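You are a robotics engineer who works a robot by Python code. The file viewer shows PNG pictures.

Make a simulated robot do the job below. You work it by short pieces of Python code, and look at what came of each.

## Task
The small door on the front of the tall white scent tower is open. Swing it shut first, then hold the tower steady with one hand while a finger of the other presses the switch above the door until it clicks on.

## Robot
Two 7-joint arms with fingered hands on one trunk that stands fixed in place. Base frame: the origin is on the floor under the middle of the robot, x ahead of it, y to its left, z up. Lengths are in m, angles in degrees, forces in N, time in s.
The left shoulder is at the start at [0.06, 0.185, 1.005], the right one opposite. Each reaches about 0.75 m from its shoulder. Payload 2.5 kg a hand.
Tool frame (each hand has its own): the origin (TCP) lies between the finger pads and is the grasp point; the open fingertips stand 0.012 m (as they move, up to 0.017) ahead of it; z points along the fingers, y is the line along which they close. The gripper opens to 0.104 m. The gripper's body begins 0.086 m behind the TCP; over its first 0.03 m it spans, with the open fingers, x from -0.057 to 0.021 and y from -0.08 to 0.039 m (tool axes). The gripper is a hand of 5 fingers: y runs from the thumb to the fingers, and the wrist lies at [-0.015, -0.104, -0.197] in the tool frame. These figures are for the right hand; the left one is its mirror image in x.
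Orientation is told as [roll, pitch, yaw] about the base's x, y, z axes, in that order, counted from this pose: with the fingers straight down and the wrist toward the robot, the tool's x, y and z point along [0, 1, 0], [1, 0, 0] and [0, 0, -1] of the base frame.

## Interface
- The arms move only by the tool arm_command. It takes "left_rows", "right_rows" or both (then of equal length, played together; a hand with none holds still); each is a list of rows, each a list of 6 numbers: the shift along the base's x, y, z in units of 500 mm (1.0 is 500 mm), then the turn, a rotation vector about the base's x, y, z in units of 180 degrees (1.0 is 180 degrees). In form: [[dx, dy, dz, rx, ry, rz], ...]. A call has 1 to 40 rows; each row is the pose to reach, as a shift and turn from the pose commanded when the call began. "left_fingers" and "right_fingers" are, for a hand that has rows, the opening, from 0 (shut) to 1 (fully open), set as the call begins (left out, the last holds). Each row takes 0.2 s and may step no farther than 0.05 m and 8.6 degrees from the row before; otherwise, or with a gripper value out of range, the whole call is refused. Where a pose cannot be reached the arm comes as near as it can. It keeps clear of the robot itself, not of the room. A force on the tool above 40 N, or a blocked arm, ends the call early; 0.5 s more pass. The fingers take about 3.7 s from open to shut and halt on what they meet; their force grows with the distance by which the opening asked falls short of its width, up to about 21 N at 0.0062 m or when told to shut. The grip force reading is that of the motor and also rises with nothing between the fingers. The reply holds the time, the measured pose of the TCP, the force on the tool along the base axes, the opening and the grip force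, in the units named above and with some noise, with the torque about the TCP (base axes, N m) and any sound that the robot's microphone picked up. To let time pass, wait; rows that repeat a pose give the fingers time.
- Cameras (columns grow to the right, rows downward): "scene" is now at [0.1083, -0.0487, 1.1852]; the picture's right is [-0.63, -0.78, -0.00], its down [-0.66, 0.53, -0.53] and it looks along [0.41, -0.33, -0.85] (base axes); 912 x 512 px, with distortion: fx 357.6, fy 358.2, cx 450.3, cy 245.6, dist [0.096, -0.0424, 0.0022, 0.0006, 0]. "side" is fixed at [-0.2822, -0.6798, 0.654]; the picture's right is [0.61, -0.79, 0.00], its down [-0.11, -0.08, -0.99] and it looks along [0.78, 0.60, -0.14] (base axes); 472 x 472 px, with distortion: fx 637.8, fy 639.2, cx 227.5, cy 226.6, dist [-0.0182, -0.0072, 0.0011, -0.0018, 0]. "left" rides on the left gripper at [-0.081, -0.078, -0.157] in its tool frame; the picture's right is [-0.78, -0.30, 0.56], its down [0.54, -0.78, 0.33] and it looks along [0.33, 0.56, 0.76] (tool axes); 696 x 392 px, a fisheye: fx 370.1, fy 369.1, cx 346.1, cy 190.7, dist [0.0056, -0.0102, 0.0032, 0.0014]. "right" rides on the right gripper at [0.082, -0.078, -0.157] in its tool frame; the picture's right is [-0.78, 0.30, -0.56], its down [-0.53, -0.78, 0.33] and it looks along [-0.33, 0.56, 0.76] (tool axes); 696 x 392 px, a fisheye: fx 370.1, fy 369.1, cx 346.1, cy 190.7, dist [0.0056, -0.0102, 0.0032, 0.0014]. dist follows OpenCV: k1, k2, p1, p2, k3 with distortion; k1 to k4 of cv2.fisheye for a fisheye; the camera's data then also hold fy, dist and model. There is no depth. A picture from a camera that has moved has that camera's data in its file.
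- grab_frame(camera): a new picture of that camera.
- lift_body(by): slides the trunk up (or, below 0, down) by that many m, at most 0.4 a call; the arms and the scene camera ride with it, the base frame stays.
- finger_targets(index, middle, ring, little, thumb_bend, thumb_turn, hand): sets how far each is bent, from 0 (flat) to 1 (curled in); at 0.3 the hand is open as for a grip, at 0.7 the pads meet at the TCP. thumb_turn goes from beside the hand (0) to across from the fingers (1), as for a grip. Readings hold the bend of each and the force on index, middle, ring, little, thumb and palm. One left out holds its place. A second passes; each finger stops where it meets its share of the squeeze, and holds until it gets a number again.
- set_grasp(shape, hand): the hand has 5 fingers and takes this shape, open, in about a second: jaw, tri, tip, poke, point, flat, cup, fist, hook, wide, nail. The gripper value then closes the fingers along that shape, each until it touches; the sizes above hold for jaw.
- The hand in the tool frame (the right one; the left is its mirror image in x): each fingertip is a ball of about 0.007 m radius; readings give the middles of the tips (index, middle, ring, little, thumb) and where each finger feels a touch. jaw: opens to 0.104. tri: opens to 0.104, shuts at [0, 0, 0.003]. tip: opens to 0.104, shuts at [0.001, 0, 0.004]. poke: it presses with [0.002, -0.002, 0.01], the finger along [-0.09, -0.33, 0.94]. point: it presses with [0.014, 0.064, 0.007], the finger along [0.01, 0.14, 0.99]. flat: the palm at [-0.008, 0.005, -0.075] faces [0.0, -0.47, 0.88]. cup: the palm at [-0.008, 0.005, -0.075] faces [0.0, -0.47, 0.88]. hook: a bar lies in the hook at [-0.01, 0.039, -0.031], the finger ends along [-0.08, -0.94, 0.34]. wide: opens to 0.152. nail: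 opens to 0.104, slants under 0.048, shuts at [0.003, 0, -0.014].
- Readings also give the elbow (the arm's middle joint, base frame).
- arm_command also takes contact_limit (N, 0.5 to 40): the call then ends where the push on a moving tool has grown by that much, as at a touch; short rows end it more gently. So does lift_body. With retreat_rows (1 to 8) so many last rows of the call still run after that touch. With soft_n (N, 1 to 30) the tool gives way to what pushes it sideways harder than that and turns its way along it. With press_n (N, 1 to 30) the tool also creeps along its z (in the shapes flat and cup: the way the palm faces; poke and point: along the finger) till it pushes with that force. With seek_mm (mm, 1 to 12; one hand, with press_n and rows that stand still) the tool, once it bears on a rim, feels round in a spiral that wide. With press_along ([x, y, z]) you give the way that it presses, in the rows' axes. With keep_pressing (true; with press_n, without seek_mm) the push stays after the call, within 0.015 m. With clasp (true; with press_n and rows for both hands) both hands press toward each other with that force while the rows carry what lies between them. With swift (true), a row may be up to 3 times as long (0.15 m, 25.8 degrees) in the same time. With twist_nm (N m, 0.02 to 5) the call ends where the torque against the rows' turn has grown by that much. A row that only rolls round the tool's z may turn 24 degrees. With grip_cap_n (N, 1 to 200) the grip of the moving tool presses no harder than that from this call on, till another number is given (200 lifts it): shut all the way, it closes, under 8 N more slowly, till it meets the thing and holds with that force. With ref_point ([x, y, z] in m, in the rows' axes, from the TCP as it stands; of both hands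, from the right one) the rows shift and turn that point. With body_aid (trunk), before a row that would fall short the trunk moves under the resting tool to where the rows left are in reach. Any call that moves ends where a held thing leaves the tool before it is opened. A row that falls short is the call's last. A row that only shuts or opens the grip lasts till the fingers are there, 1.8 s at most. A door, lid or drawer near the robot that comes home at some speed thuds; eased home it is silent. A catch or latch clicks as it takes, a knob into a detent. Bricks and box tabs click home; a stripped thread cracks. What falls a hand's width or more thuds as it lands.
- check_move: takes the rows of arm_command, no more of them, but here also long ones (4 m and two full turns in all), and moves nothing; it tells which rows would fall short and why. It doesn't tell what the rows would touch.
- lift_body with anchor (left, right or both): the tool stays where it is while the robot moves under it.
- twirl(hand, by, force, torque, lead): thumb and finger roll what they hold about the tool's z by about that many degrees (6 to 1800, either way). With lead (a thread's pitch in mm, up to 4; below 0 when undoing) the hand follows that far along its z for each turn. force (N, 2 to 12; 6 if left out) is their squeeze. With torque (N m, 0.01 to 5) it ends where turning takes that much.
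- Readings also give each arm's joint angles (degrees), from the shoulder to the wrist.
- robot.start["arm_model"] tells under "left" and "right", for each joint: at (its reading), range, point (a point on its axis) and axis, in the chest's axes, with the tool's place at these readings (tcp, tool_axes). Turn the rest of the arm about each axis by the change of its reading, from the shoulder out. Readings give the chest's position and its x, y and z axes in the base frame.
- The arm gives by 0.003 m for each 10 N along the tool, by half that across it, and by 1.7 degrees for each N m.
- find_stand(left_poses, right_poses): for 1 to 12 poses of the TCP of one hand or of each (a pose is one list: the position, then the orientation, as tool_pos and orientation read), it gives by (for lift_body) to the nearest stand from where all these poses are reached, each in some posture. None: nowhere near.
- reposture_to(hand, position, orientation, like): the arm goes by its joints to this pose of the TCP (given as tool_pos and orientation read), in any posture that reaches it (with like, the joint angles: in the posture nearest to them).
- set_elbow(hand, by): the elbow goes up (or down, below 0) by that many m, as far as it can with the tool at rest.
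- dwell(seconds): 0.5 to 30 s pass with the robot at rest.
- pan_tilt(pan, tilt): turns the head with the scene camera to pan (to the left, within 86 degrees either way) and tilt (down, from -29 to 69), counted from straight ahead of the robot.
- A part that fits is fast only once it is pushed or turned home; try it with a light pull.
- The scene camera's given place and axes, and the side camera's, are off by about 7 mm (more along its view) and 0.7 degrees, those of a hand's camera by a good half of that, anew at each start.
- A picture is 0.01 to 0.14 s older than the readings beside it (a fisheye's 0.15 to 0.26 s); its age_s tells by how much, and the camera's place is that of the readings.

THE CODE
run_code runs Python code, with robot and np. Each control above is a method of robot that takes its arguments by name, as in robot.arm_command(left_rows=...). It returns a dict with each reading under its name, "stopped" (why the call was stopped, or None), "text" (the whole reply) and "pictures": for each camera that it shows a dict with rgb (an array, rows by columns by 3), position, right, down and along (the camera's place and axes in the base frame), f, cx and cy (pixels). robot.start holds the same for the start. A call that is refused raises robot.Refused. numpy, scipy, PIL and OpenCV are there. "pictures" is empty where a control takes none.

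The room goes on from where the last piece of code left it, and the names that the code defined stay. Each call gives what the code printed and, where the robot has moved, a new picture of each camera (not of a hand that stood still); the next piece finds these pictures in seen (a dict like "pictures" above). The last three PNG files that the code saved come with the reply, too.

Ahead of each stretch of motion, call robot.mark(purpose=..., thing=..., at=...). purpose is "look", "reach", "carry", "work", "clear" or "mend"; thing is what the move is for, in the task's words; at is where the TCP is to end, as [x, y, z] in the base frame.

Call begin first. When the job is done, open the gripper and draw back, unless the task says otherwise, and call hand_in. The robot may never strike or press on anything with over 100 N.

Request:
begin()

```text
The code runs in /workdir/runs/start0.
t: 0.0
left_tool_pos: [0.264, -0.0213, 0.6391]
left_orientation: [0.1, 0.2, 0.1]
left_ft_force: [0.4, -0.2, 0.2]
left_wrist_torque: [-0.01, 0.02, -0.02]
left_width: 0.1037
left_finger_force: 0.0
left_shape: jaw
left_bend: [0.3, 0.3, 0.3, 0.3, 0.3, 0.97]
left_finger forces: [0.1, 0.0, 0.0, 0.1, 0.0, 0.0]
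left_fingertips: [[-0.0064, 0.0585, 0.003], [0.0111, 0.0593, 0.0037], [0.0283, 0.0599, 0.0007], [0.0428, 0.056, -0.0188], [0.0008, -0.0591, 0.002]]
left_joint angles: [-9.3, 4.8, -58.2, 126.6, -35.8, -93.7, 47.1]
left_elbow: [0.028, 0.193, 0.7358]
right_tool_pos: [0.2944, -0.4398, 0.667]
right_orientation: [0.1, 0.2, 0.1]
right_ft_force: [0.7, -0.6, -1.2]
right_wrist_torque: [-0.01, 0.01, -0.01]
right_width: 0.1036
right_finger_force: 0.1
right_shape: jaw
right_bend: [0.3, 0.3, 0.3, 0.3, 0.3, 0.97]
right_finger forces: [0.1, 0.0, 0.0, 0.0, 0.1, 0.0]
right_fingertips: [[0.005, 0.0582, 0.0032], [-0.012, 0.0591, 0.0043], [-0.0286, 0.0594, 0.0006], [-0.0429, 0.0563, -0.0187], [-0.0003, -0.0594, 0.0026]]
right_joint angles: [-47.7, 47.0, 44.2, 111.4, 67.8, -53.3, -12.7]
right_elbow: [-0.0568, -0.3946, 0.8773]
trunk travel left (down, up): [-0.56, 0.29]
chest position: [0.0011, -0.0028, 1.0061]
chest axes: [[1.0, 0.0004, -0.0009], [-0.0004, 1.0, 0.0021], [0.0009, -0.0021, 1.0]]
head pan, tilt: [-39.0, 57.8]
at 0 s; pictures: scene, right, left, side
```

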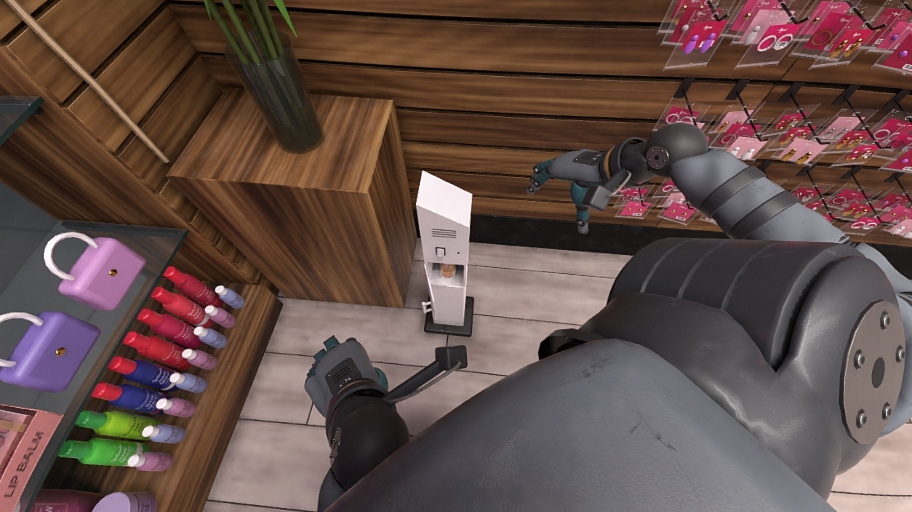

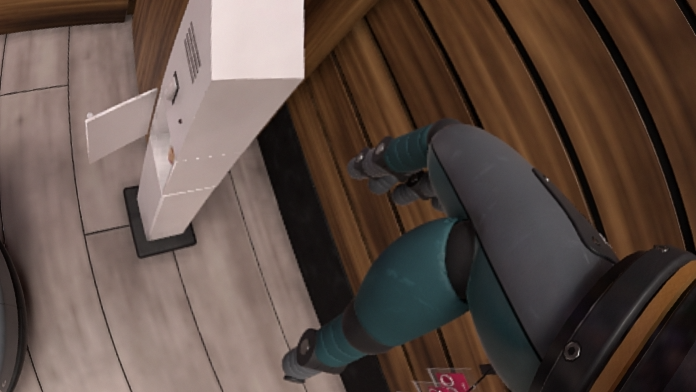

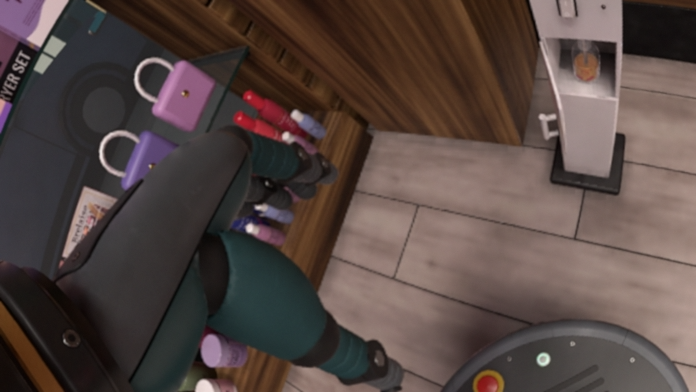

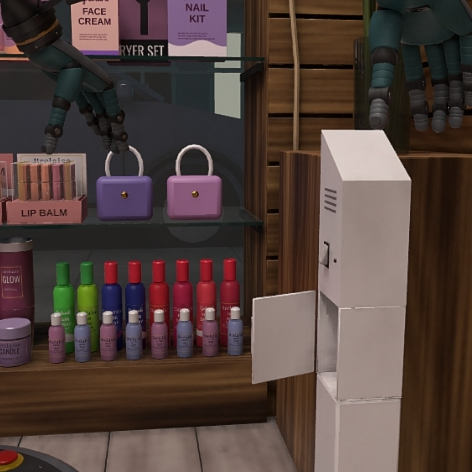

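```python
import cv2, json
from PIL import Image
S=robot.start
print(S.keys())
P=S['pictures']
for k,v in P.items():
    print(k,{a:(b if a!='rgb' else b.shape) for a,b in v.items()})
print(S['arm_model'])
def crop(p,x0,y0,x1,y1,s,name,step=10):
    im=p['rgb'][y0:y1,x0:x1]
    im=cv2.resize(im,None,fx=s,fy=s,interpolation=cv2.INTER_CUBIC).copy()
    for x in range((x0//step+1)*step,x1,step):
        X=int((x-x0+0.5)*s)
        cv2.line(im,(X,0),(X,8),(255,255,0),1); cv2.putText(im,str(x),(X-12,20),0,0.35,(255,255,0),1)
    for y in range((y0//step+1)*step,y1,step):
        Y=int((y-y0+0.5)*s)
        cv2.line(im,(0,Y),(8,Y),(255,255,0),1); cv2.putText(im,str(y),(10,Y+4),0,0.35,(255,255,0),1)
    Image.fromarray(im).save(name)
crop(P['scene'],390,160,510,350,6,'a.png')
crop(P['side'],230,110,440,472,3,'b.png',20)
crop(P['right'],70,0,320,270,4,'c.png',20)
```

```text
dict_keys(['stopped', 'text', 't', 'left_tool_pos', 'left_orientation', 'left_ft_force', 'left_wrist_torque', 'left_width', 'left_finger_force', 'left_shape', 'left_bend', 'left_finger forces', 'left_fingertips', 'left_joint angles', 'left_elbow', 'right_tool_pos', 'right_orientation', 'right_ft_force', 'right_wrist_torque', 'right_width', 'right_finger_force', 'right_shape', 'right_bend', 'right_finger forces', 'right_fingertips', 'right_joint angles', 'right_elbow', 'trunk travel left (down, up)', 'chest position', 'chest axes', 'head pan, tilt', 'pictures', 'arm_model'])
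scene {'position': array([ 0.1083, -0.0487,  1.1852]), 'right': array([-0.6287, -0.7777, -0.0011]), 'down': array([-0.6583,  0.5329, -0.5317]), 'along': array([ 0.414 , -0.3335, -0.847 ]), 'f': 357.6, 'cx': 450.3, 'cy': 245.6, 'fy': 358.2, 'dist': array([ 0.096 , -0.0424,  0.0022,  0.0006,  0.    ]), 'model': 'radial', 'age_s': 0.048, 'rgb': (512, 912, 3)}
right {'position': array([ 0.2159, -0.3595,  0.8258]), 'right': array([ 0.2965, -0.7772,  0.5551]), 'down': array([-0.777 , -0.5342, -0.333 ]), 'along': array([ 0.5554, -0.3325, -0.7623]), 'f': 370.1, 'cx': 346.1, 'cy': 190.7, 'fy': 369.1, 'dist': array([ 0.0056, -0.0102,  0.0032,  0.0014]), 'model': 'fisheye', 'age_s': 0.216, 'rgb': (392, 696, 3)}
left {'position': array([ 0.1857, -0.1022,  0.7963]), 'right': array([-0.2975, -0.7751, -0.5574]), 'down': array([-0.7779,  0.5353, -0.3291]), 'along': array([ 0.5534,  0.3357, -0.7622]), 'f': 370.1, 'cx': 346.1, 'cy': 190.7, 'fy': 369.1, 'dist': array([ 0.0056, -0.0102,  0.0032,  0.0014]), 'model': 'fisheye', 'age_s': 0.202, 'rgb': (392, 696, 3)}
side {'position': array([-0.2822, -0.6798,  0.654 ]), 'right': array([ 0.61  , -0.7924,  0.    ]), 'down': array([-0.1087, -0.0837, -0.9905]), 'along': array([ 0.7849,  0.6042, -0.1372]), 'f': 637.8, 'cx': 227.5, 'cy': 226.6, 'fy': 639.2, 'dist': array([-0.0182, -0.0072,  0.0011, -0.0018,  0.    ]), 'model': 'radial', 'age_s': 0.09, 'rgb': (472, 472, 3)}
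{'left': {'at': [-9.34, 4.8, -58.19, 126.59, -35.82, -93.68, 47.06], 'range': [[-66.0, 170.0], [-23.0, 147.0], [-147.0, 147.0], [2.0, 144.0], [-164.0, 164.0], [-115.0, 115.0], [-172.0, 172.0]], 'point': [[0.0591, 0.1269, -0.0003], [0.0591, 0.1871, -0.0004], [0.0461, 0.1937, -0.0801], [0.0258, 0.1922, -0.269], [0.0705, 0.124, -0.2489], [0.1579, -0.0024, -0.1686], [0.1911, -0.0025, -0.2125]], 'axis': [[0.0, -1.0, 0.0021], [0.9869, -0.0003, -0.1614], [0.1609, -0.0816, 0.9836], [-0.8458, -0.5251, 0.0947], [-0.5043, 0.7289, -0.4631], [-0.5839, -0.6829, -0.4389], [-0.6025, 0.0022, 0.7981]], 'slides': [False, False, False, False, False, False, False], 'tcp': [0.2625, -0.018, -0.3657], 'tool_axes': [[-0.0005, 1.0, -0.0031], [1.0, 0.0005, 0.0008], [0.0008, -0.0031, -1.0]]}, 'right': {'at': [-47.66, 47.05, 44.22, 111.4, 67.85, -53.34, -12.68], 'range': [[-66.0, 170.0], [-23.0, 147.0], [-147.0, 147.0], [2.0, 144.0], [-164.0, 164.0], [-115.0, 115.0], [-172.0, 172.0]], 'point': [[0.0591, -0.1227, 0.0003], [0.0591, -0.1829, 0.0004], [0.0183, -0.2422, -0.0367], [-0.0596, -0.3903, -0.1269], [0.0177, -0.4217, -0.1371], [0.1884, -0.4521, -0.1379], [0.2215, -0.4522, -0.1818]], 'axis': [[0.0, -1.0, 0.0021], [-0.6742, 0.0016, 0.7385], [-0.5032, -0.7329, -0.4579], [-0.0828, -0.4865, 0.8698], [0.9845, -0.1754, -0.0043], [-0.1745, -0.9762, -0.1291], [0.6025, -0.0021, -0.7981]], 'slides': [False, False, False, False, False, False, False], 'tcp': [0.293, -0.4377, -0.3351], 'tool_axes': [[-0.0008, 1.0, -0.0033], [1.0, 0.0008, 0.0009], [0.0009, -0.0033, -1.0]]}}
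at 0 s; pictures: a.png, b.png, c.png
```

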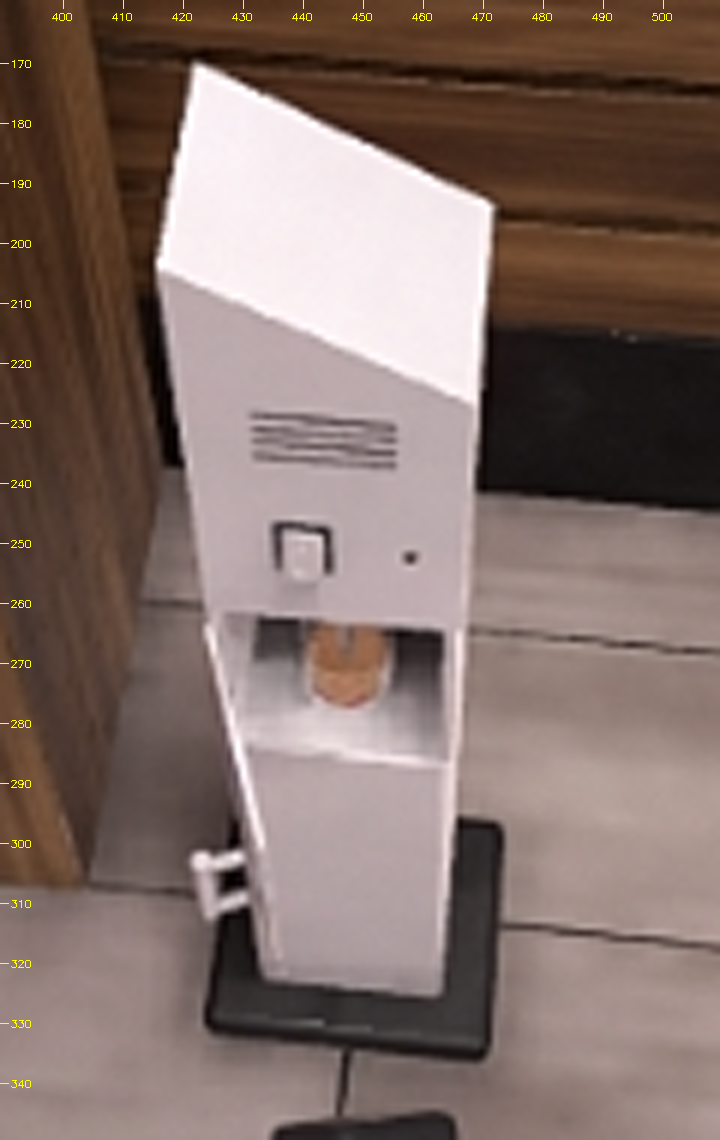

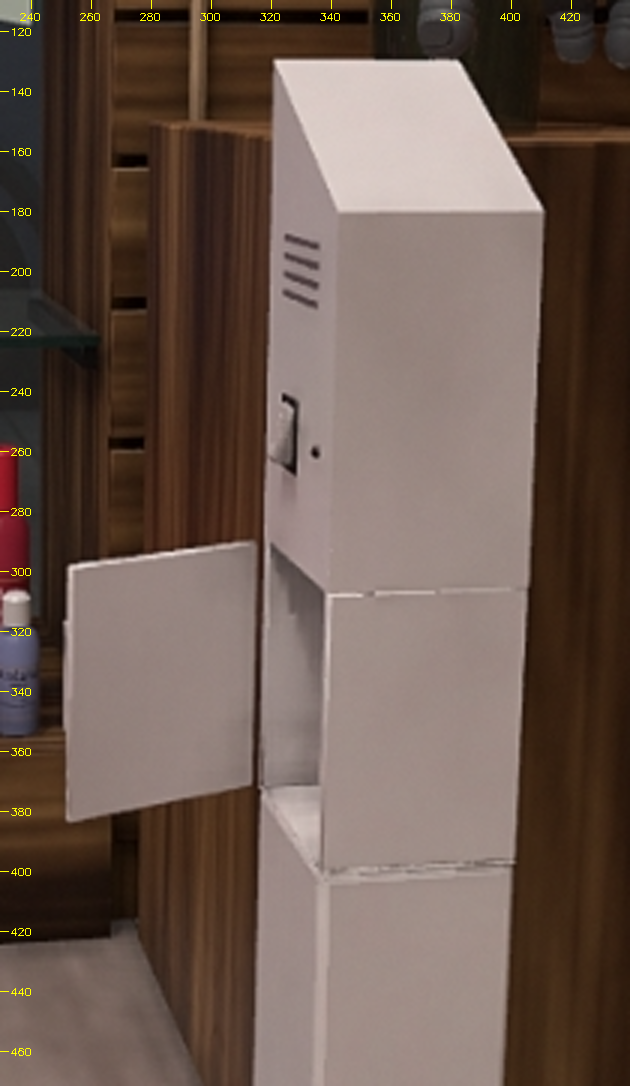

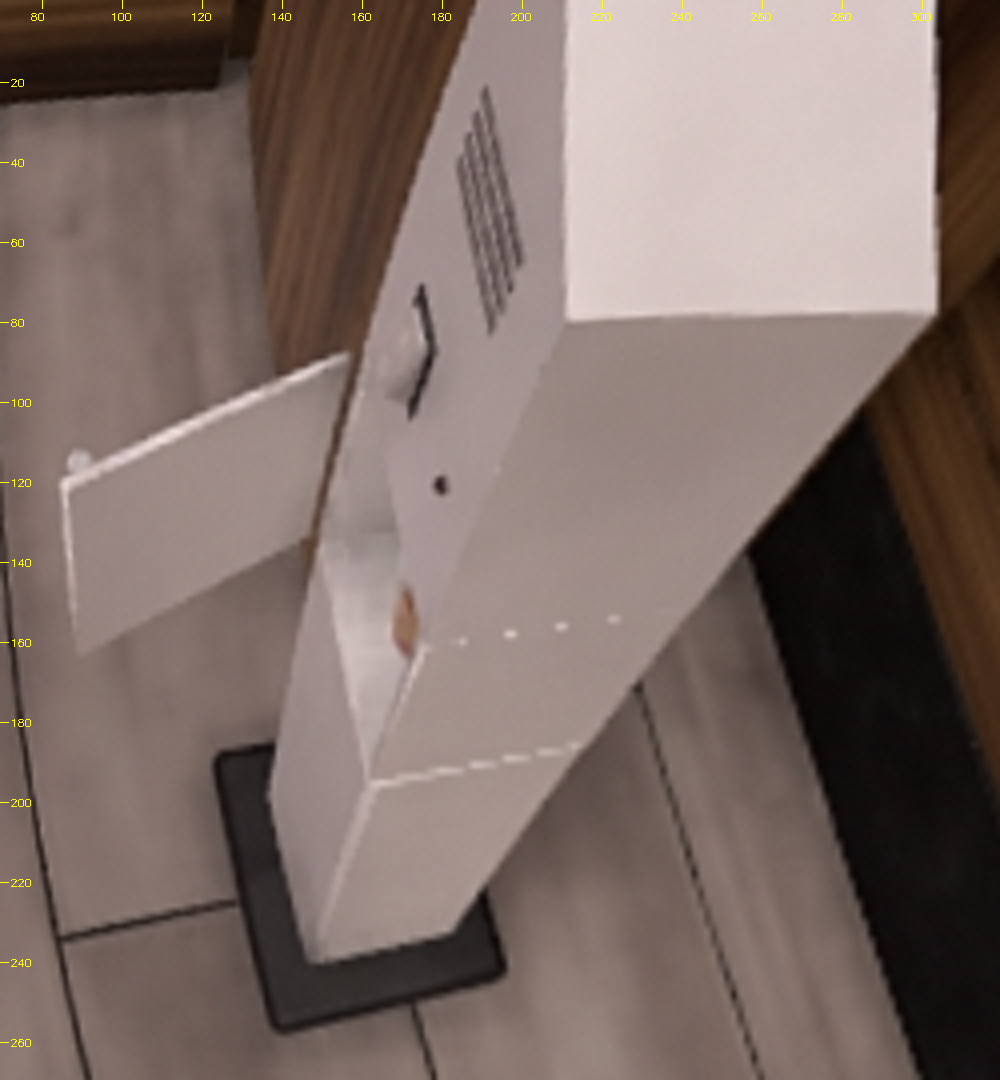

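```python
crop(P['left'],510,0,650,210,5,'a.png')
crop(P['side'],305,225,355,285,14,'b.png',5)
crop(P['right'],150,60,200,135,12,'c.png',5)
```

```text
at 0 s; pictures: a.png, b.png, c.png
```

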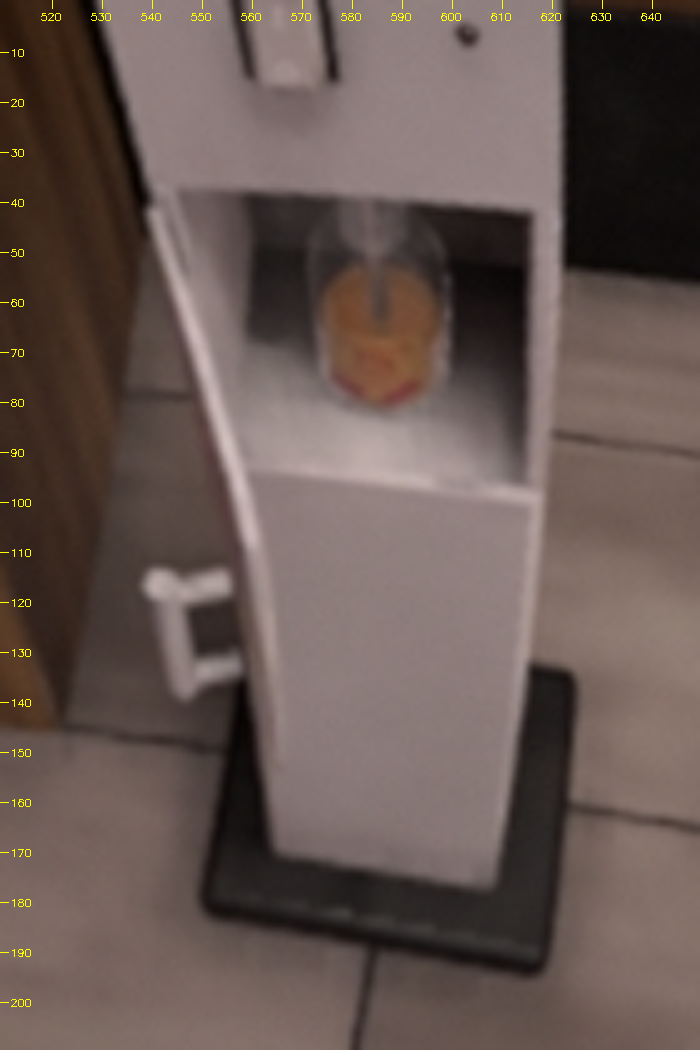

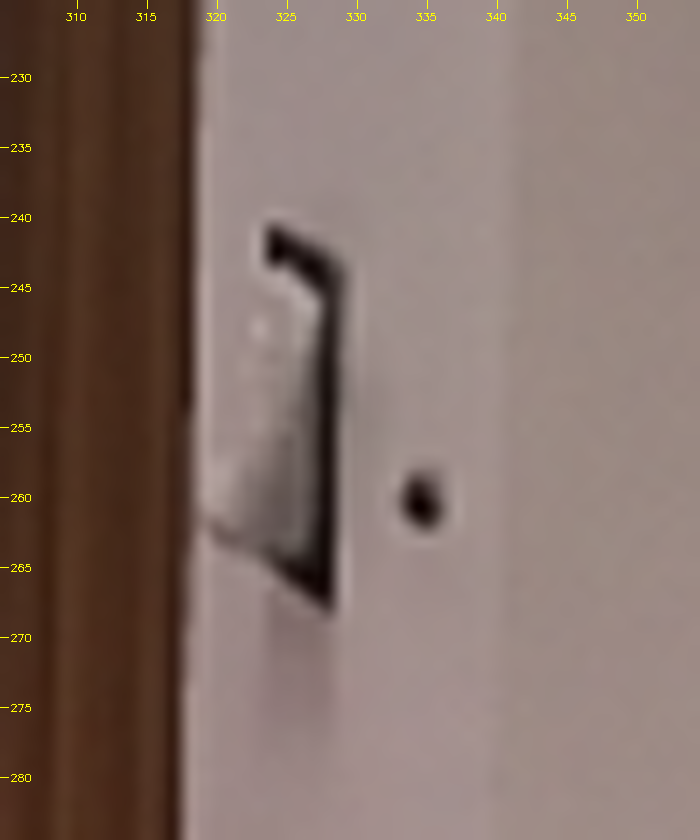

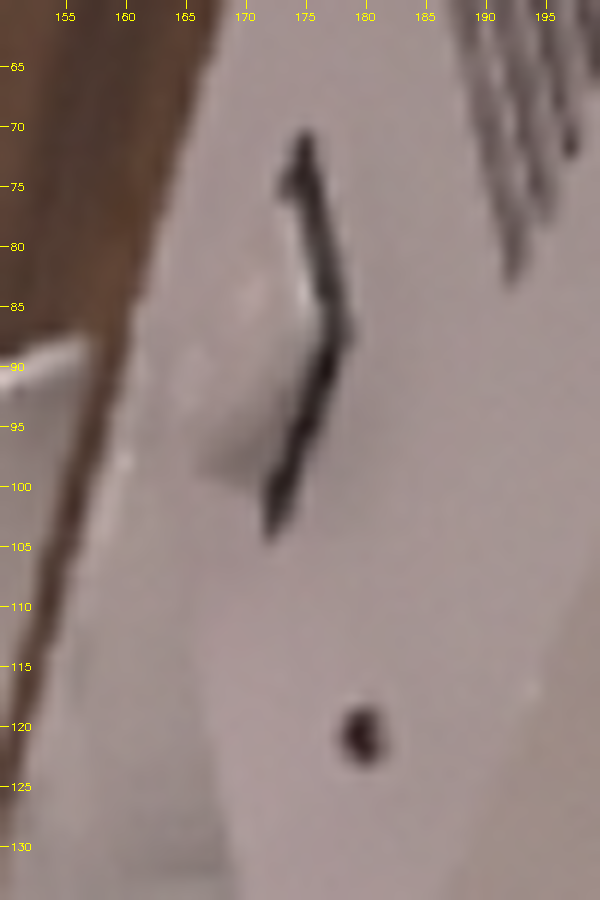

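```python
from scipy.spatial.transform import Rotation as Rot
from scipy.optimize import least_squares
np.set_printoptions(precision=4,suppress=True,linewidth=160)
def camR(p): return np.array([p['right'],p['down'],p['along']])
def K(p): return np.array([[p['f'],0,p['cx']],[0,p['fy'],p['cy']],[0,0,1.]])
def proj(p,X,d=None):
    X=np.atleast_2d(X).astype(float); R=camR(p); c=p['position']
    Y=(X-c)@R.T
    if d is not None: Y=Rot.from_rotvec(d[3:]).apply(Y-d[:3])
    if p['model']=='fisheye':
        r=np.hypot(Y[:,0],Y[:,1]); th=np.arctan2(r,Y[:,2]); k=p['dist']
        td=th*(1+k[0]*th**2+k[1]*th**4+k[2]*th**6+k[3]*th**8)
        return np.c_[p['f']*td*Y[:,0]/r+p['cx'],p['fy']*td*Y[:,1]/r+p['cy']]
    return cv2.projectPoints(Y,np.zeros(3),np.zeros(3),K(p),p['dist'])[0][:,0]
def ray(p,uv,d=None):
    a=np.array([[uv]],float)
    n=(cv2.fisheye.undistortPoints(a,K(p),p['dist']) if p['model']=='fisheye' else cv2.undistortPoints(a,K(p),p['dist']))[0,0]
    v=np.r_[n,1]; v/=np.linalg.norm(v); c=p['position'].copy(); R=camR(p)
    if d is not None: v=Rot.from_rotvec(d[3:]).inv().apply(v); c=c+R.T@d[:3]
    return c,R.T@v
def tri(rs):
    A=np.zeros((3,3));b=np.zeros(3)
    for c,v in rs:
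        M=np.eye(3)-np.outer(v,v);A+=M;b+=M@c
    return np.linalg.solve(A,b)
obs={'scene':dict(TBL=(422,169.8),TBR=(471.8,193.7),TFL=(415.8,203.7),TFR=(469,227),LED=(457.8,252.3),bTL=(435,246.5),bTR=(444.8,247.2),bBL=(435.8,254.8),bBR=(444.8,255.5),oTR=(467.2,264.7),oBR=(465.5,287),cFL=(433.3,323),cFR=(463.3,325.7),hT=(424.2,263.7),fT=(433.2,301.2),kT=(423.2,302.8)),
'side':dict(TFL=(320.8,129.5),TBL=(382.5,129.5),TFR=(342.5,179.8),TBR=(410.8,179.5),LED=(334.6,260.2),bTL=(323.5,240.5),bTR=(329,243.5),bBR=(328.3,268.3),oTR=(339.2,307.8),oBR=(337.2,401.5),oTRb=(405.5,305.5),oBRb=(400.8,396.8),hT=(314.5,289.8),hB=(313.8,371.2),fT=(252.5,298.2),fB=(252.2,383.5)),
'right':dict(TFR=(211.5,79.8),TBR=(303.8,77.5),LED=(179.8,120.8),bTL=(175,70.3),bTR=(178.7,87),bBR=(172.3,104.5),oTR=(176,161.5),oBR=(162.5,196),cFR=(148,240.5),cBR=(182.5,232.5),cFL=(136.8,198.8),hT=(156.8,88),fT=(85.3,120.5),fB=(89.5,163.3),kT=(89.3,114.8)),
'left':dict(LED=(602.9,6.5),bBL=(558.9,15.9),bBR=(577.5,16.3),oTR=(621.7,42.1),oBR=(618.1,98.9),cFL=(564.1,170.5),cFR=(608.9,177.5),hT=(539.9,40.9),fT=(559.9,108.5),kT=(541.5,116.1),kB=(546.7,138.1))}
for k in ['TFL','TFR','TBR','LED','oTR','oBR','cFR','hT','fT','kT']:
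    print(k,tri([ray(P[c],obs[c][k]) for c in obs if k in obs[c]]))
names='x y yaw w d zl zr zt zb z0 lu lz su sz sw sh hu hn L ang dt db ks kn kt kb'.split()
def model(q):
    m=dict(zip(names,q)); globals()['_m']=m
    O=np.array([m['x'],m['y'],0]); f=np.array([np.cos(m['yaw']),np.sin(m['yaw']),0]); n=-f; u=np.array([f[1],-f[0],0]); Z=np.array([0,0,1.])
    T=lambda a,b,c:O+a*u+b*n+c*Z
    h=m['w']/2;d=m['d'];a=m['ang']
    D=lambda s,t,z:T(m['hu']+s*np.cos(a)-t*np.sin(a),m['hn']+s*np.sin(a)+t*np.cos(a),z)
    return dict(TFL=T(-h,0,m['zl']),TBL=T(-h,-d,m['zl']),TFR=T(h,0,m['zr']),TBR=T(h,-d,m['zr']),LED=T(m['lu'],0.001,m['lz']),
      bTL=T(m['su']-m['sw']/2,0.001,m['sz']+m['sh']/2),bTR=T(m['su']+m['sw']/2,0.001,m['sz']+m['sh']/2),bBL=T(m['su']-m['sw']/2,0.001,m['sz']-m['sh']/2),bBR=T(m['su']+m['sw']/2,0.001,m['sz']-m['sh']/2),
      oTR=T(h,0,m['zt']),oBR=T(h,0,m['zb']),oTRb=T(h,-d,m['zt']),oBRb=T(h,-d,m['zb']),cFL=T(-h,0,m['z0']),cFR=T(h,0,m['z0']),cBR=T(h,-d,m['z0']),
      hT=D(0,0,m['dt']),hB=D(0,0,m['db']),fT=D(m['L'],0,m['dt']),fB=D(m['L'],0,m['db']),kT=D(m['ks'],m['kn'],m['kt']),kB=D(m['ks'],m['kn'],m['kb']))
q0=np.array([.42,-.31,-.7,.1,.08,.65,.6,.45,.34,.02,.03,.5,-.01,.5,.02,.03,-.05,.005,.1,1.4,.45,.34,.085,.02,.42,.37])
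cams=list(obs)
def res(v):
    M=model(v[:len(q0)]);r=[]
    for i,c in enumerate(cams):
        d=v[len(q0)+6*i:len(q0)+6*i+6]
        ks=list(obs[c]); r+=list(((proj(P[c],[M[k] for k in ks],d)-np.array([obs[c][k] for k in ks]))/0.7).ravel())
        s=1 if c in('scene','side') else 0.55
        r+=list(d[:3]/(np.array([.004,.004,.007])*s))+list(d[3:]/(np.radians(.45)*s))
    return np.array(r)
sol=least_squares(res,np.r_[q0,np.zeros(24)],loss='soft_l1')
cov=np.linalg.inv(sol.jac.T@sol.jac)
for n_,v,s in zip(names,sol.x,np.sqrt(np.diag(cov))): print(n_,round(v,4),round(s,4))
dc={c:sol.x[len(q0)+6*i:len(q0)+6*i+6] for i,c in enumerate(cams)}
print(dc,np.sqrt(np.mean(res(sol.x)**2)))
M=model(sol.x[:len(q0)]); m=dict(_m)
for k in M: print(k,M[k])
```

```text
TFL [ 0.4708 -0.2586  0.6667]
TFR [ 0.3961 -0.3272  0.6064]
TBR [ 0.458  -0.3867  0.6052]
LED [ 0.4098 -0.3116  0.5048]
oTR [ 0.3954 -0.3273  0.4505]
oBR [ 0.396  -0.327   0.3311]
cFR [ 0.3937 -0.3265  0.045 ]
hT [ 0.4624 -0.2531  0.4484]
fT [ 0.3742 -0.2124  0.4488]
kT [ 0.3952 -0.1981  0.4192]
x 0.4285 0.0035
y -0.2867 0.0021
yaw -0.781 0.006
w 0.0993 0.0013
d 0.0843 0.0009
zl 0.6626 0.0035
zr 0.6023 0.0034
zt 0.4472 0.0045
zb 0.328 0.0056
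z0 0.0291 0.0093
lu 0.0293 0.0009
lz 0.5023 0.0041
su -0.0105 0.0007
sz 0.5022 0.0042
sw 0.0211 0.0007
sh 0.033 0.0009
hu -0.0496 0.001
hn 0.0046 0.0008
L 0.0971 0.0011
ang 1.2255 0.0094
dt 0.4454 0.0047
db 0.3294 0.0057
ks 0.0825 0.0015
kn 0.0219 0.0008
kt 0.4135 0.0052
kb 0.3573 0.0061
{'scene': array([ 0.0011,  0.0069,  0.0022,  0.0086,  0.0059, -0.007 ]), 'side': array([-0.0012, -0.    , -0.0011,  0.0037,  0.0084,  0.0007]), 'right': array([ 0.0012, -0.0001, -0.0012,  0.0014,  0.003 , -0.0008]), 'left': array([-0.0003, -0.0006,  0.0026,  0.0005, -0.0015,  0.0005])} 0.48359521380053594
TFL [ 0.4635 -0.2514  0.6626]
TBL [ 0.5234 -0.3108  0.6626]
TFR [ 0.3936 -0.3219  0.6023]
TBR [ 0.4535 -0.3813  0.6023]
LED [ 0.4072 -0.3068  0.5023]
bTL [ 0.4427 -0.271   0.5187]
bTR [ 0.4279 -0.2859  0.5187]
bBL [ 0.4427 -0.271   0.4857]
bBR [ 0.4279 -0.2859  0.4857]
oTR [ 0.3936 -0.3219  0.4472]
oBR [ 0.3936 -0.3219  0.328 ]
oTRb [ 0.4535 -0.3813  0.4472]
oBRb [ 0.4535 -0.3813  0.328 ]
cFL [ 0.4635 -0.2514  0.0291]
cFR [ 0.3936 -0.3219  0.0291]
cBR [ 0.4535 -0.3813  0.0291]
hT [ 0.4602 -0.2482  0.4454]
hB [ 0.4602 -0.2482  0.3294]
fT [ 0.3722 -0.2072  0.4454]
fB [ 0.3722 -0.2072  0.3294]
kT [ 0.3947 -0.1935  0.4135]
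kB [ 0.3947 -0.1935  0.3573]
at 0 s; pictures: none, as the robot has not moved
```

```python
def onz(c,uv,z):
    o,v=ray(P[c],uv,dc[c]); return o+v*(z-o[2])/v[2]
print('ped floor corner',onz('scene',(404,307),0),onz('left',(522,144),0))
print('ped floor left',onz('scene',(279,297),0),onz('left',(372,130),0))
print('ped floor back',onz('scene',(416,238),0))
pt=tri([ray(P['scene'],(369,192),dc['scene']),ray(P['side'],(281,151),dc['side'])]);print('x',pt)
c0=onz('scene',(404,307),0)
o,v=ray(P['scene'],(369,192),dc['scene']); t=np.dot(c0[:2]-o[:2],v[:2])/np.dot(v[:2],v[:2]); zt=(o+t*v)[2];print(o+t*v)
for uv in [(167,177),(369,192),(393,100),(222,88),(301,140)]: print('ped top',onz('scene',uv,zt))
for uv in [(416,238),(475,241),(550,248),(620,255)]: print('wall',onz('scene',uv,0))
for uv in [(260,140),(300,270),(345,385)]: print('wall r',onz('right',uv,0))
for uv in [(282,302),(235,400),(200,490)]: print('shelf',onz('scene',uv,0))
for uv in [(440,388),(500,340),(570,320),(640,335),(690,380)]: print('base',onz('left',uv,0.2),onz('left',uv,0.3))
print('estop',tri([ray(P['left'],(488,383),dc['left']),ray(P['side'],(3,457),dc['side'])]))
Image.fromarray(cv2.resize(P['scene']['rgb'],None,fx=2,fy=2,interpolation=cv2.INTER_CUBIC)).save('a.png')
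Image.fromarray(cv2.resize(P['side']['rgb'],None,fx=2,fy=2,interpolation=cv2.INTER_CUBIC)).save('b.png')
print([a for a in dir(robot) if not a.startswith('_')])
```

```text
ped floor corner [ 0.5828 -0.2125  0.    ] [ 0.5872 -0.2121  0.    ]
ped floor left [0.8939 0.1017 0.    ] [0.8898 0.1016 0.    ]
ped floor back [ 0.7877 -0.4141  0.    ]
x [ 0.5235 -0.1787  0.6497]
[ 0.5819 -0.2147  0.6149]
ped top [0.8709 0.0789 0.6149]
ped top [ 0.5819 -0.2147  0.6149]
ped top [ 0.7888 -0.4164  0.6149]
ped top [ 1.0838 -0.1164  0.6149]
ped top [ 0.803  -0.1792  0.6149]
wall [ 0.7877 -0.4141  0.    ]
wall [ 0.63   -0.5836  0.    ]
wall [ 0.4249 -0.7832  0.    ]
wall [ 0.2423 -0.9581  0.    ]
wall r [ 0.7924 -0.4283  0.    ]
wall r [ 0.5302 -0.6779  0.    ]
wall r [ 0.3026 -0.9101  0.    ]
shelf [0.8697 0.102  0.    ]
shelf [0.6655 0.3413 0.    ]
shelf [0.5096 0.4928 0.    ]
base [0.1849 0.1294 0.2   ] [0.1854 0.0906 0.3   ]
base [0.2168 0.0074 0.2   ] [ 0.2119 -0.0109  0.3   ]
base [ 0.1915 -0.1032  0.2   ] [ 0.1909 -0.1029  0.3   ]
base [ 0.1132 -0.1885  0.2   ] [ 0.1257 -0.1739  0.3   ]
base [ 0.0057 -0.231   0.2   ] [ 0.0363 -0.2092  0.3   ]
estop [0.1607 0.0456 0.2311]
['Refused', 'start']
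at 0 s; pictures: a.png, b.png
```

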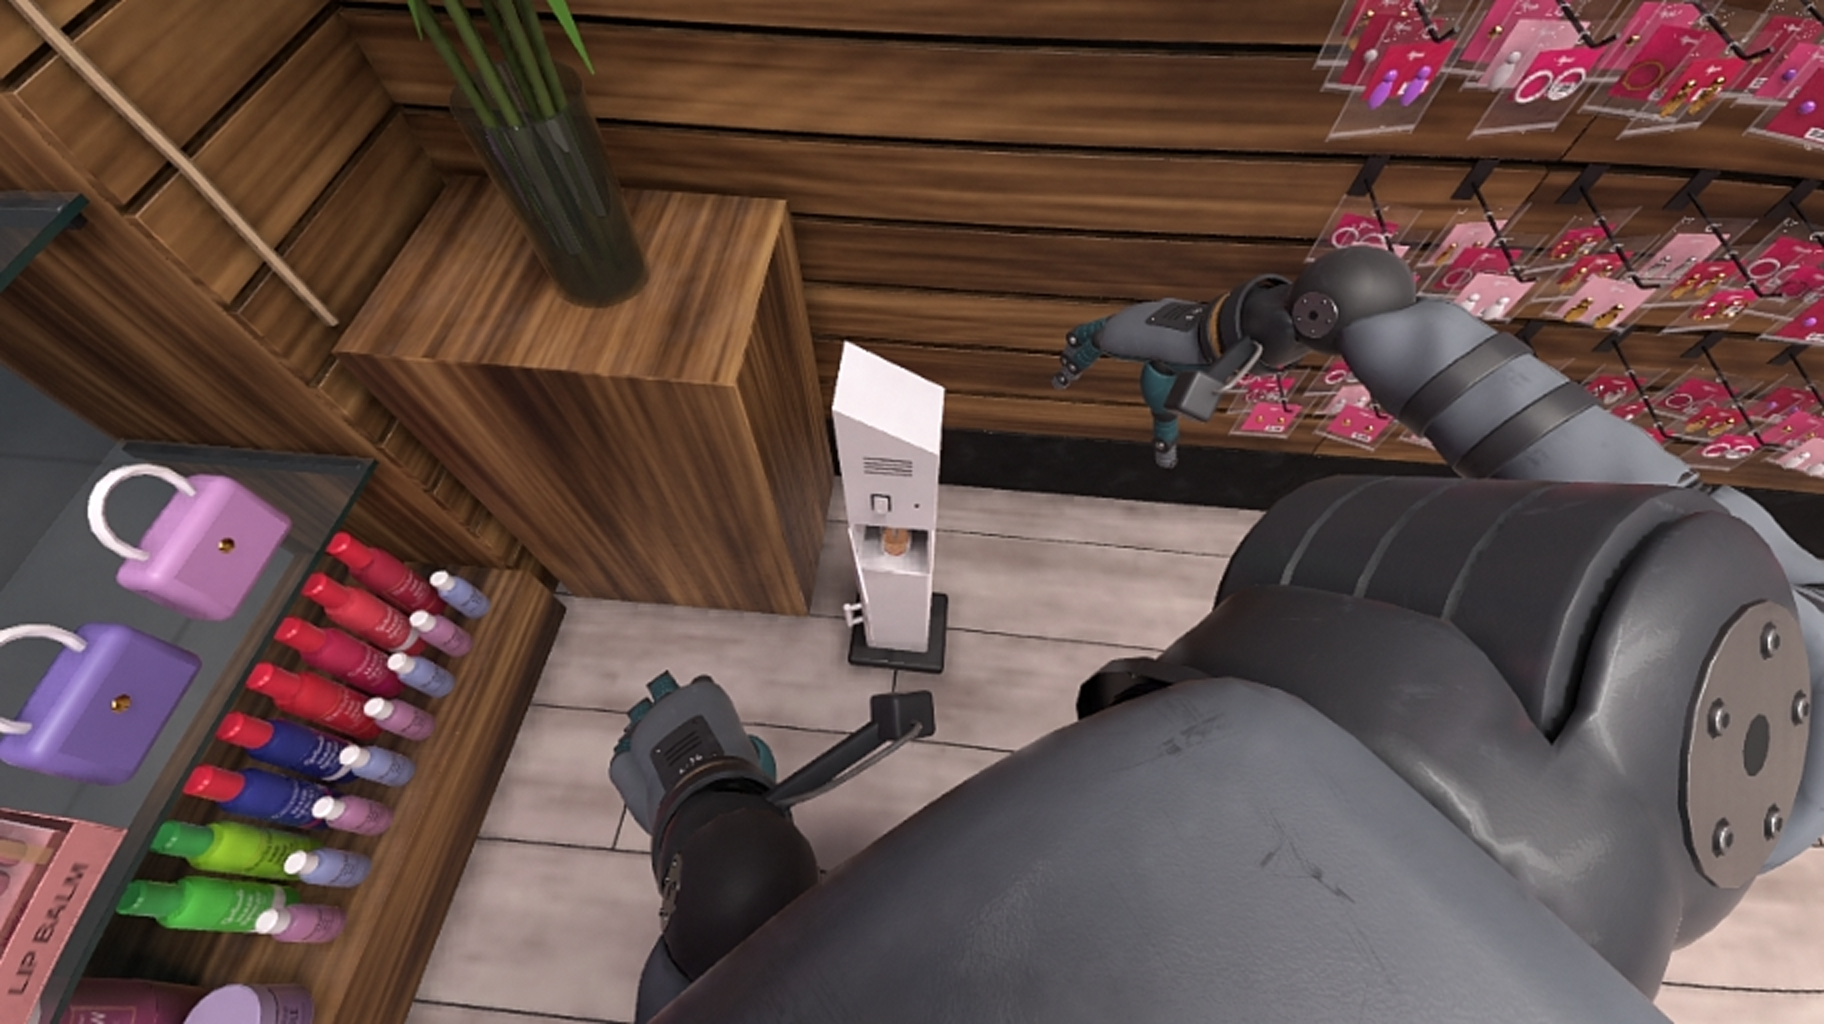

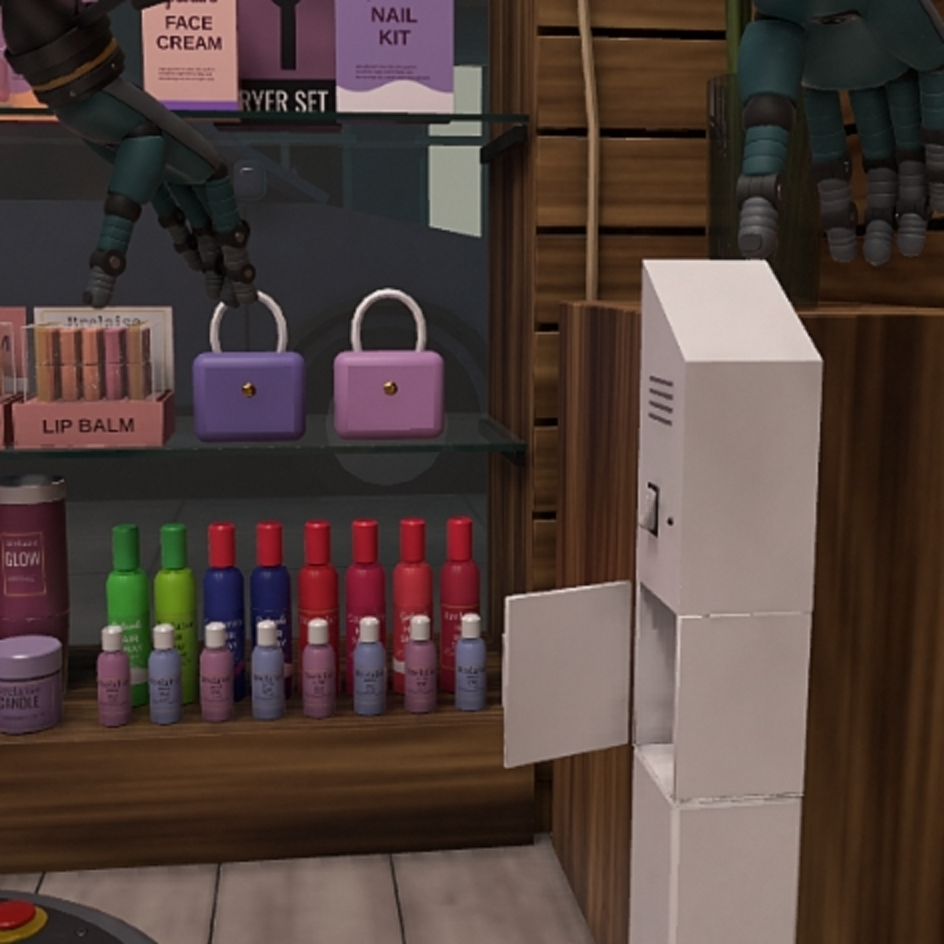

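```python
O=np.array([m['x'],m['y'],0]); F=np.array([np.cos(m['yaw']),np.sin(m['yaw']),0]); N=-F; U=np.array([F[1],-F[0],0]); Z=np.array([0,0,1.])
def T(a,b,c): return O+a*U+b*N+c*Z
def Ti(p): p=np.asarray(p)-O; return np.stack([p@U,p@N,p@Z],-1)
R0=np.array([[0,1,0],[1,0,0],[0,0,-1.]]).T
def o2R(o): return Rot.from_euler('xyz',o,degrees=True).as_matrix()@R0
def R2o(R): return Rot.from_matrix(R@R0.T).as_euler('xyz',degrees=True)
AM=S['arm_model']
def fk(h,q,chest):
    a=AM[h]; R=np.eye(3); t=np.zeros(3); pts=[]
    for i in range(7):
        p=np.array(a['point'][i]); ax=np.array(a['axis'][i]); ax=ax/np.linalg.norm(ax)
        pts.append(R@p+t+chest)
        Ri=Rot.from_rotvec(ax*np.radians(q[i]-a['at'][i])).as_matrix()
        t=t+R@(p-Ri@p); R=R@Ri
    return R@np.array(a['tcp'])+t+chest, R@np.array(a['tool_axes']).T, np.array(pts)
def ik(h,p,R,chest,q0,w=0.0003):
    rg=np.array(AM[h]['range'])
    def f(q):
        a,b,_=fk(h,q,chest); return np.r_[(a-p)*10,Rot.from_matrix(b@R.T).as_rotvec()*2,(q-q0)*w]
    s=least_squares(f,np.clip(q0,rg[:,0]+1,rg[:,1]-1),bounds=(rg[:,0],rg[:,1])); return s.x,np.linalg.norm(s.fun[:6])
def slerp(Ra,Rb,t): return Rot.from_rotvec(Rot.from_matrix(Rb@Ra.T).as_rotvec()*t).as_matrix()@Ra
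def Rleft(yaw,down,roll):
    # tool z pitched 'down' under the horizon, heading yaw, rolled about the heading (negative: thumb side up)
    return Rot.from_euler('ZXY',[yaw,roll,-(90-down)],degrees=True).as_matrix()@R0
def Rright(phi):
    z=-U*np.cos(np.radians(phi))-Z*np.sin(np.radians(phi)); return np.c_[np.cross(F,z),F,z]
tipL=np.array([-0.014,0.063,0.0])
ch0=np.array(S['chest position'])
for dz in [-0.15,-0.2,-0.25]:
    ch=ch0+[0,0,dz]; print('dz',dz)
    for (yaw,down,roll) in [(-55,45,0),(-55,35,0),(-60,40,-25),(-45,40,0),(-70,35,-45)]:
        R=Rleft(yaw,down,roll); q=np.array(S['left_joint angles']); p0=np.array(S['left_tool_pos'])+[0,0,dz]
        p1=T(-0.065,0.075,0.432)-R@tipL
        for t in np.linspace(0,1,7)[1:]: q,e=ik('left',p0+(p1-p0)*t,slerp(R0,R,t),ch,q)
        out=[q.round()]
        for tp in [T(0.015,0.013,0.432),T(-0.01,0.012,0.494)]:
            q,e=ik('left',tp-R@tipL,R,ch,q); out.append(q.round())
        print((yaw,down,roll),*out,round(e,3),fk('left',q,ch)[2][3])
    for phi in [59,45]:
        q=np.array(S['right_joint angles']);p0=np.array(S['right_tool_pos']);p1=T(0,-0.042,0.609)
        for t in np.linspace(0,1,7)[1:]: q,e=ik('right',p0+(p1-p0)*t,slerp(R0,Rright(phi),t),ch0+[0,0,dz*t],q)
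        print('R',phi,q.round(),round(e,3),fk('right',q,ch)[2][3])
R=Rleft(-55,42,0)
lp=[list(tp-R@tipL)+list(R2o(R)) for tp in [T(-0.065,0.075,0.432),T(0.015,0.013,0.432),T(-0.01,0.012,0.494)]]
rp=[list(T(0,-0.042,0.609)-k*Rright(59)[:,2])+list(R2o(Rright(59))) for k in (0.07,0,0)]
print(robot.find_stand(left_poses=lp,right_poses=rp))
```

```text
dz -0.15
(-55, 45, 0) [ 10.  -1. -39.  52. -39.  27.  38.] [ 18. -22. -30.  24. -35.  32.  17.] [ 16.  -7. -52.  59. -28.   9.  36.] 0.001 [0.144  0.1369 0.6027]
(-55, 35, 0) [ 21. -14. -18.  14. -40.  57.  19.] [ 24. -23. -57.  10.   7.  46.   4.] [ 22. -11. -59.  38.   7.  33.   7.] 0.0 [0.1662 0.1154 0.6164]
(-60, 40, -25) [ 23.  -7. -49.  22. -18.  49.  49.] [ 26. -23. -47.   9. -14.  43.  38.] [ 22. -10. -56.  41. -14.  28.  51.] 0.0 [0.1711 0.1229 0.6165]
(-45, 40, 0) [  27.    3.  -94.   46. -109.  -44.  155.] [  24.  -23.  -91.   15. -118.  -44.  163.] [  23.   -6.  -77.   53. -109.  -29.  137.] 0.001 [0.1672 0.1366 0.6117]
(-70, 35, -45) [ 29. -10. -69.   9.  -1.  59.  68.] [ 28. -21. -68.   9.   1.  46.  62.] [ 34. -20. -69.   9.   0.  51.  69.] 0.047 [0.2034 0.0757 0.6533]
R 59 [  1.  38.  13. 121.  29. -78.  64.] 0.0 [ 0.082  -0.3552  0.6465]
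R 45 [ -8.  31.  22. 120.  37. -63.  59.] 0.0 [ 0.048  -0.3314  0.6286]
dz -0.2
(-55, 45, 0) [ 11.   8. -51.  72. -34.  13.  47.] [ 11. -12. -46.  55. -38.  13.  35.] [ 20.   0. -61.  75. -25.  -4.  43.] 0.0 [0.1634 0.1671 0.556 ]
(-55, 35, 0) [  7.  -4. -31.  55. -43.  37.  37.] [ 15. -23. -24.  29. -40.  40.  18.] [ 11. -11. -41.  61. -40.  20.  38.] 0.0 [0.1241 0.1205 0.5505]
(-60, 40, -25) [ 18.   7. -57.  56. -14.  29.  56.] [ 21. -14. -54.  34. -14.  31.  45.] [ 23.  -1. -61.  62. -11.  13.  55.] 0.0 [0.1735 0.1592 0.5611]
(-45, 40, 0) [  24.   11.  -84.   68. -103.  -33.  138.] [  24.  -10.  -85.   47. -104.  -36.  138.] [ 25.  -0. -78.  71. -82. -27. 110.] 0.001 [0.1776 0.1623 0.5628]
(-70, 35, -45) [ 29.   2. -74.  36.   5.  47.  70.] [ 31. -21. -73.   9.   5.  50.  65.] [ 39. -23. -84.   2.  14.  58.  73.] 0.211 [0.2121 0.0602 0.6192]
R 59 [  6.  50.  10. 124.  37. -83.  73.] 0.0 [ 0.0967 -0.3939  0.6373]
R 45 [ -6.  41.  22. 124.  41. -69.  69.] 0.0 [ 0.0591 -0.3699  0.6081]
dz -0.25
(-55, 45, 0) [ 17.  16. -60.  86. -25.  -0.  48.] [ 16.  -4. -58.  72. -31.  -2.  43.] [ 27.   4. -67.  86. -17. -16.  44.] 0.0 [0.1902 0.1863 0.5183]
(-55, 35, 0) [  6.   4. -40.  73. -41.  23.  46.] [  8. -15. -38.  57. -43.  23.  33.] [ 15.  -4. -52.  76. -36.   6.  45.] 0.0 [0.14   0.1514 0.4991]
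(-60, 40, -25) [ 20.  14. -62.  74.  -7.  17.  56.] [ 20.  -5. -60.  59. -10.  15.  49.] [ 26.   3. -65.  76.  -5.   2.  55.] 0.0 [0.1877 0.1816 0.5169]
(-45, 40, 0) [ 19.  15. -73.  84. -90. -23. 117.] [ 20.  -5. -75.  66. -91. -26. 113.] [ 28.   3. -79.  84. -59. -31.  89.] 0.001 [0.1928 0.1763 0.5198]
(-70, 35, -45) [ 31.  13. -77.  61.  12.  32.  68.] [ 31.  -7. -76.  43.  11.  31.  63.] [ 35.   4. -76.  66.  13.  17.  67.] 0.0 [0.2185 0.1812 0.5361]
R 59 [ 13.  64.   6. 124.  48. -83.  82.] 0.0 [ 0.1054 -0.4296  0.648 ]
R 45 [ -4.  55.  23. 126.  48. -70.  79.] 0.0 [ 0.0676 -0.4116  0.6074]
{'stopped': None, 'text': 'by: -0.3', 'by': -0.3, 'pictures': {}}
at 0 s; pictures: scene, side
```

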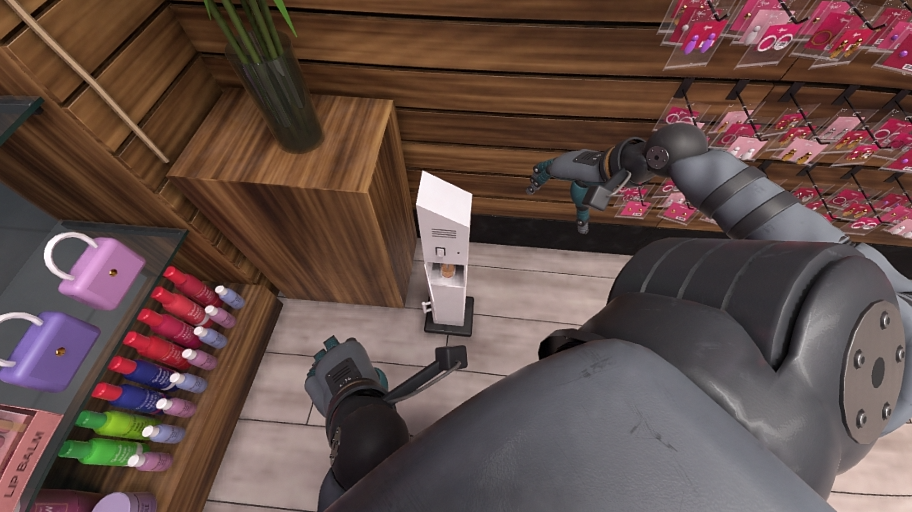

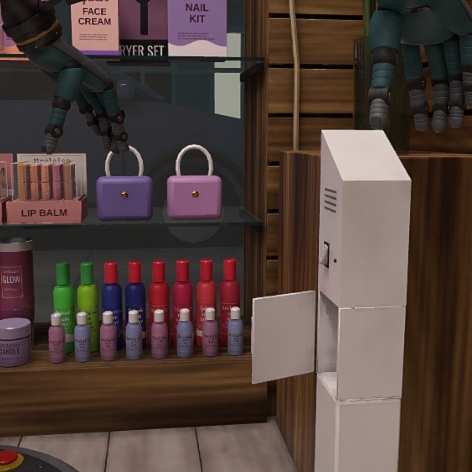

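```python
for (yaw,down,roll) in [(-45,42,0),(-35,42,0),(-25,42,0),(-35,35,0),(-30,42,-25),(-25,45,-35),(-35,45,-25),(-20,45,-50)]:
    R=Rleft(yaw,down,roll)
    tps=[T(-0.065,0.075,0.432),T(0.015,0.013,0.432),T(-0.01,0.05,0.494),T(-0.01,0.008,0.494)]
    lp=[list(tp-R@tipL)+list(R2o(R)) for tp in tps]
    by=robot.find_stand(left_poses=lp)['by']
    dz=-0.23;ch=ch0+[0,0,dz]
    q=np.array(S['left_joint angles']); p0=np.array(S['left_tool_pos'])+[0,0,dz]; p1=tps[0]-R@tipL
    for t in np.linspace(0,1,7)[1:]: q,e=ik('left',p0+(p1-p0)*t,slerp(R0,R,t),ch,q)
    out=[q.round()]
    for tp in (tps[1],tps[3]):
        q,e=ik('left',tp-R@tipL,R,ch,q); out.append(q.round())
    fd=R@[-0.01,0.14,0.99]
    print((yaw,down,roll),by,*out,'finger',Ti(O+fd).round(2))
for phi in (59,45,30):
    rp=[list(T(0,-0.042,0.609)-k*Rright(phi)[:,2])+list(R2o(Rright(phi))) for k in (0.07,0)]
    print(phi,robot.find_stand(right_poses=rp)['by'])
```

```text
(-45, 42, 0) -0.3 [ 20.  14. -74.  81. -91. -24. 119.] [ 20.  -6. -76.  63. -92. -27. 116.] [ 29.   1. -79.  80. -60. -30.  91.] finger [ 0.01 -0.83 -0.56]
(-35, 42, 0) -0.4 [ 14.   9. -73.  81. -84. -34. 106.] [ 16. -11. -76.  59. -88. -38. 109.] [ 19.  -5. -74.  78. -66. -38.  85.] finger [-0.13 -0.82 -0.56]
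(-25, 42, 0) None [ 12.   3. -76.  78. -81. -48. 102.] [ 15. -19. -80.  50. -86. -52. 109.] [ 15. -13. -74.  72. -73. -49.  88.] finger [-0.27 -0.78 -0.56]
(-35, 35, 0) -0.5 [ 19.   8. -82.  71. -97. -44. 125.] [ 20. -15. -84.  46. -99. -48. 129.] [ 20.  -6. -77.  69. -85. -40. 107.] finger [-0.14 -0.88 -0.45]
(-30, 42, -25) None [ 10.   5. -71.  76. -91. -36. 134.] [ 14. -17. -75.  50. -96. -42. 140.] [ 13. -10. -70.  72. -78. -37. 114.] finger [ 0.03 -0.86 -0.5 ]
(-25, 45, -35) None [  7.   2. -68.  77. -89. -36. 138.] [ 11. -19. -73.  49. -95. -43. 146.] [ 10. -14. -67.  71. -78. -38. 120.] finger [ 0.06 -0.87 -0.49]
(-35, 45, -25) None [  9.   8. -65.  81. -87. -23. 128.] [ 13. -12. -70.  60. -93. -30. 132.] [ 18.  -5. -71.  78. -63. -32. 105.] finger [ 0.12 -0.83 -0.54]
(-20, 45, -50) None [  6.  -2. -69.  70. -94. -42. 157.] [ 19. -23. -89.  41. -80. -55. 166.] [ 21. -15. -84.  64. -70. -54. 146.] finger [ 0.09 -0.92 -0.38]
59 0.0
45 0.0
30 0.0
at 0 s; pictures: scene, side
```

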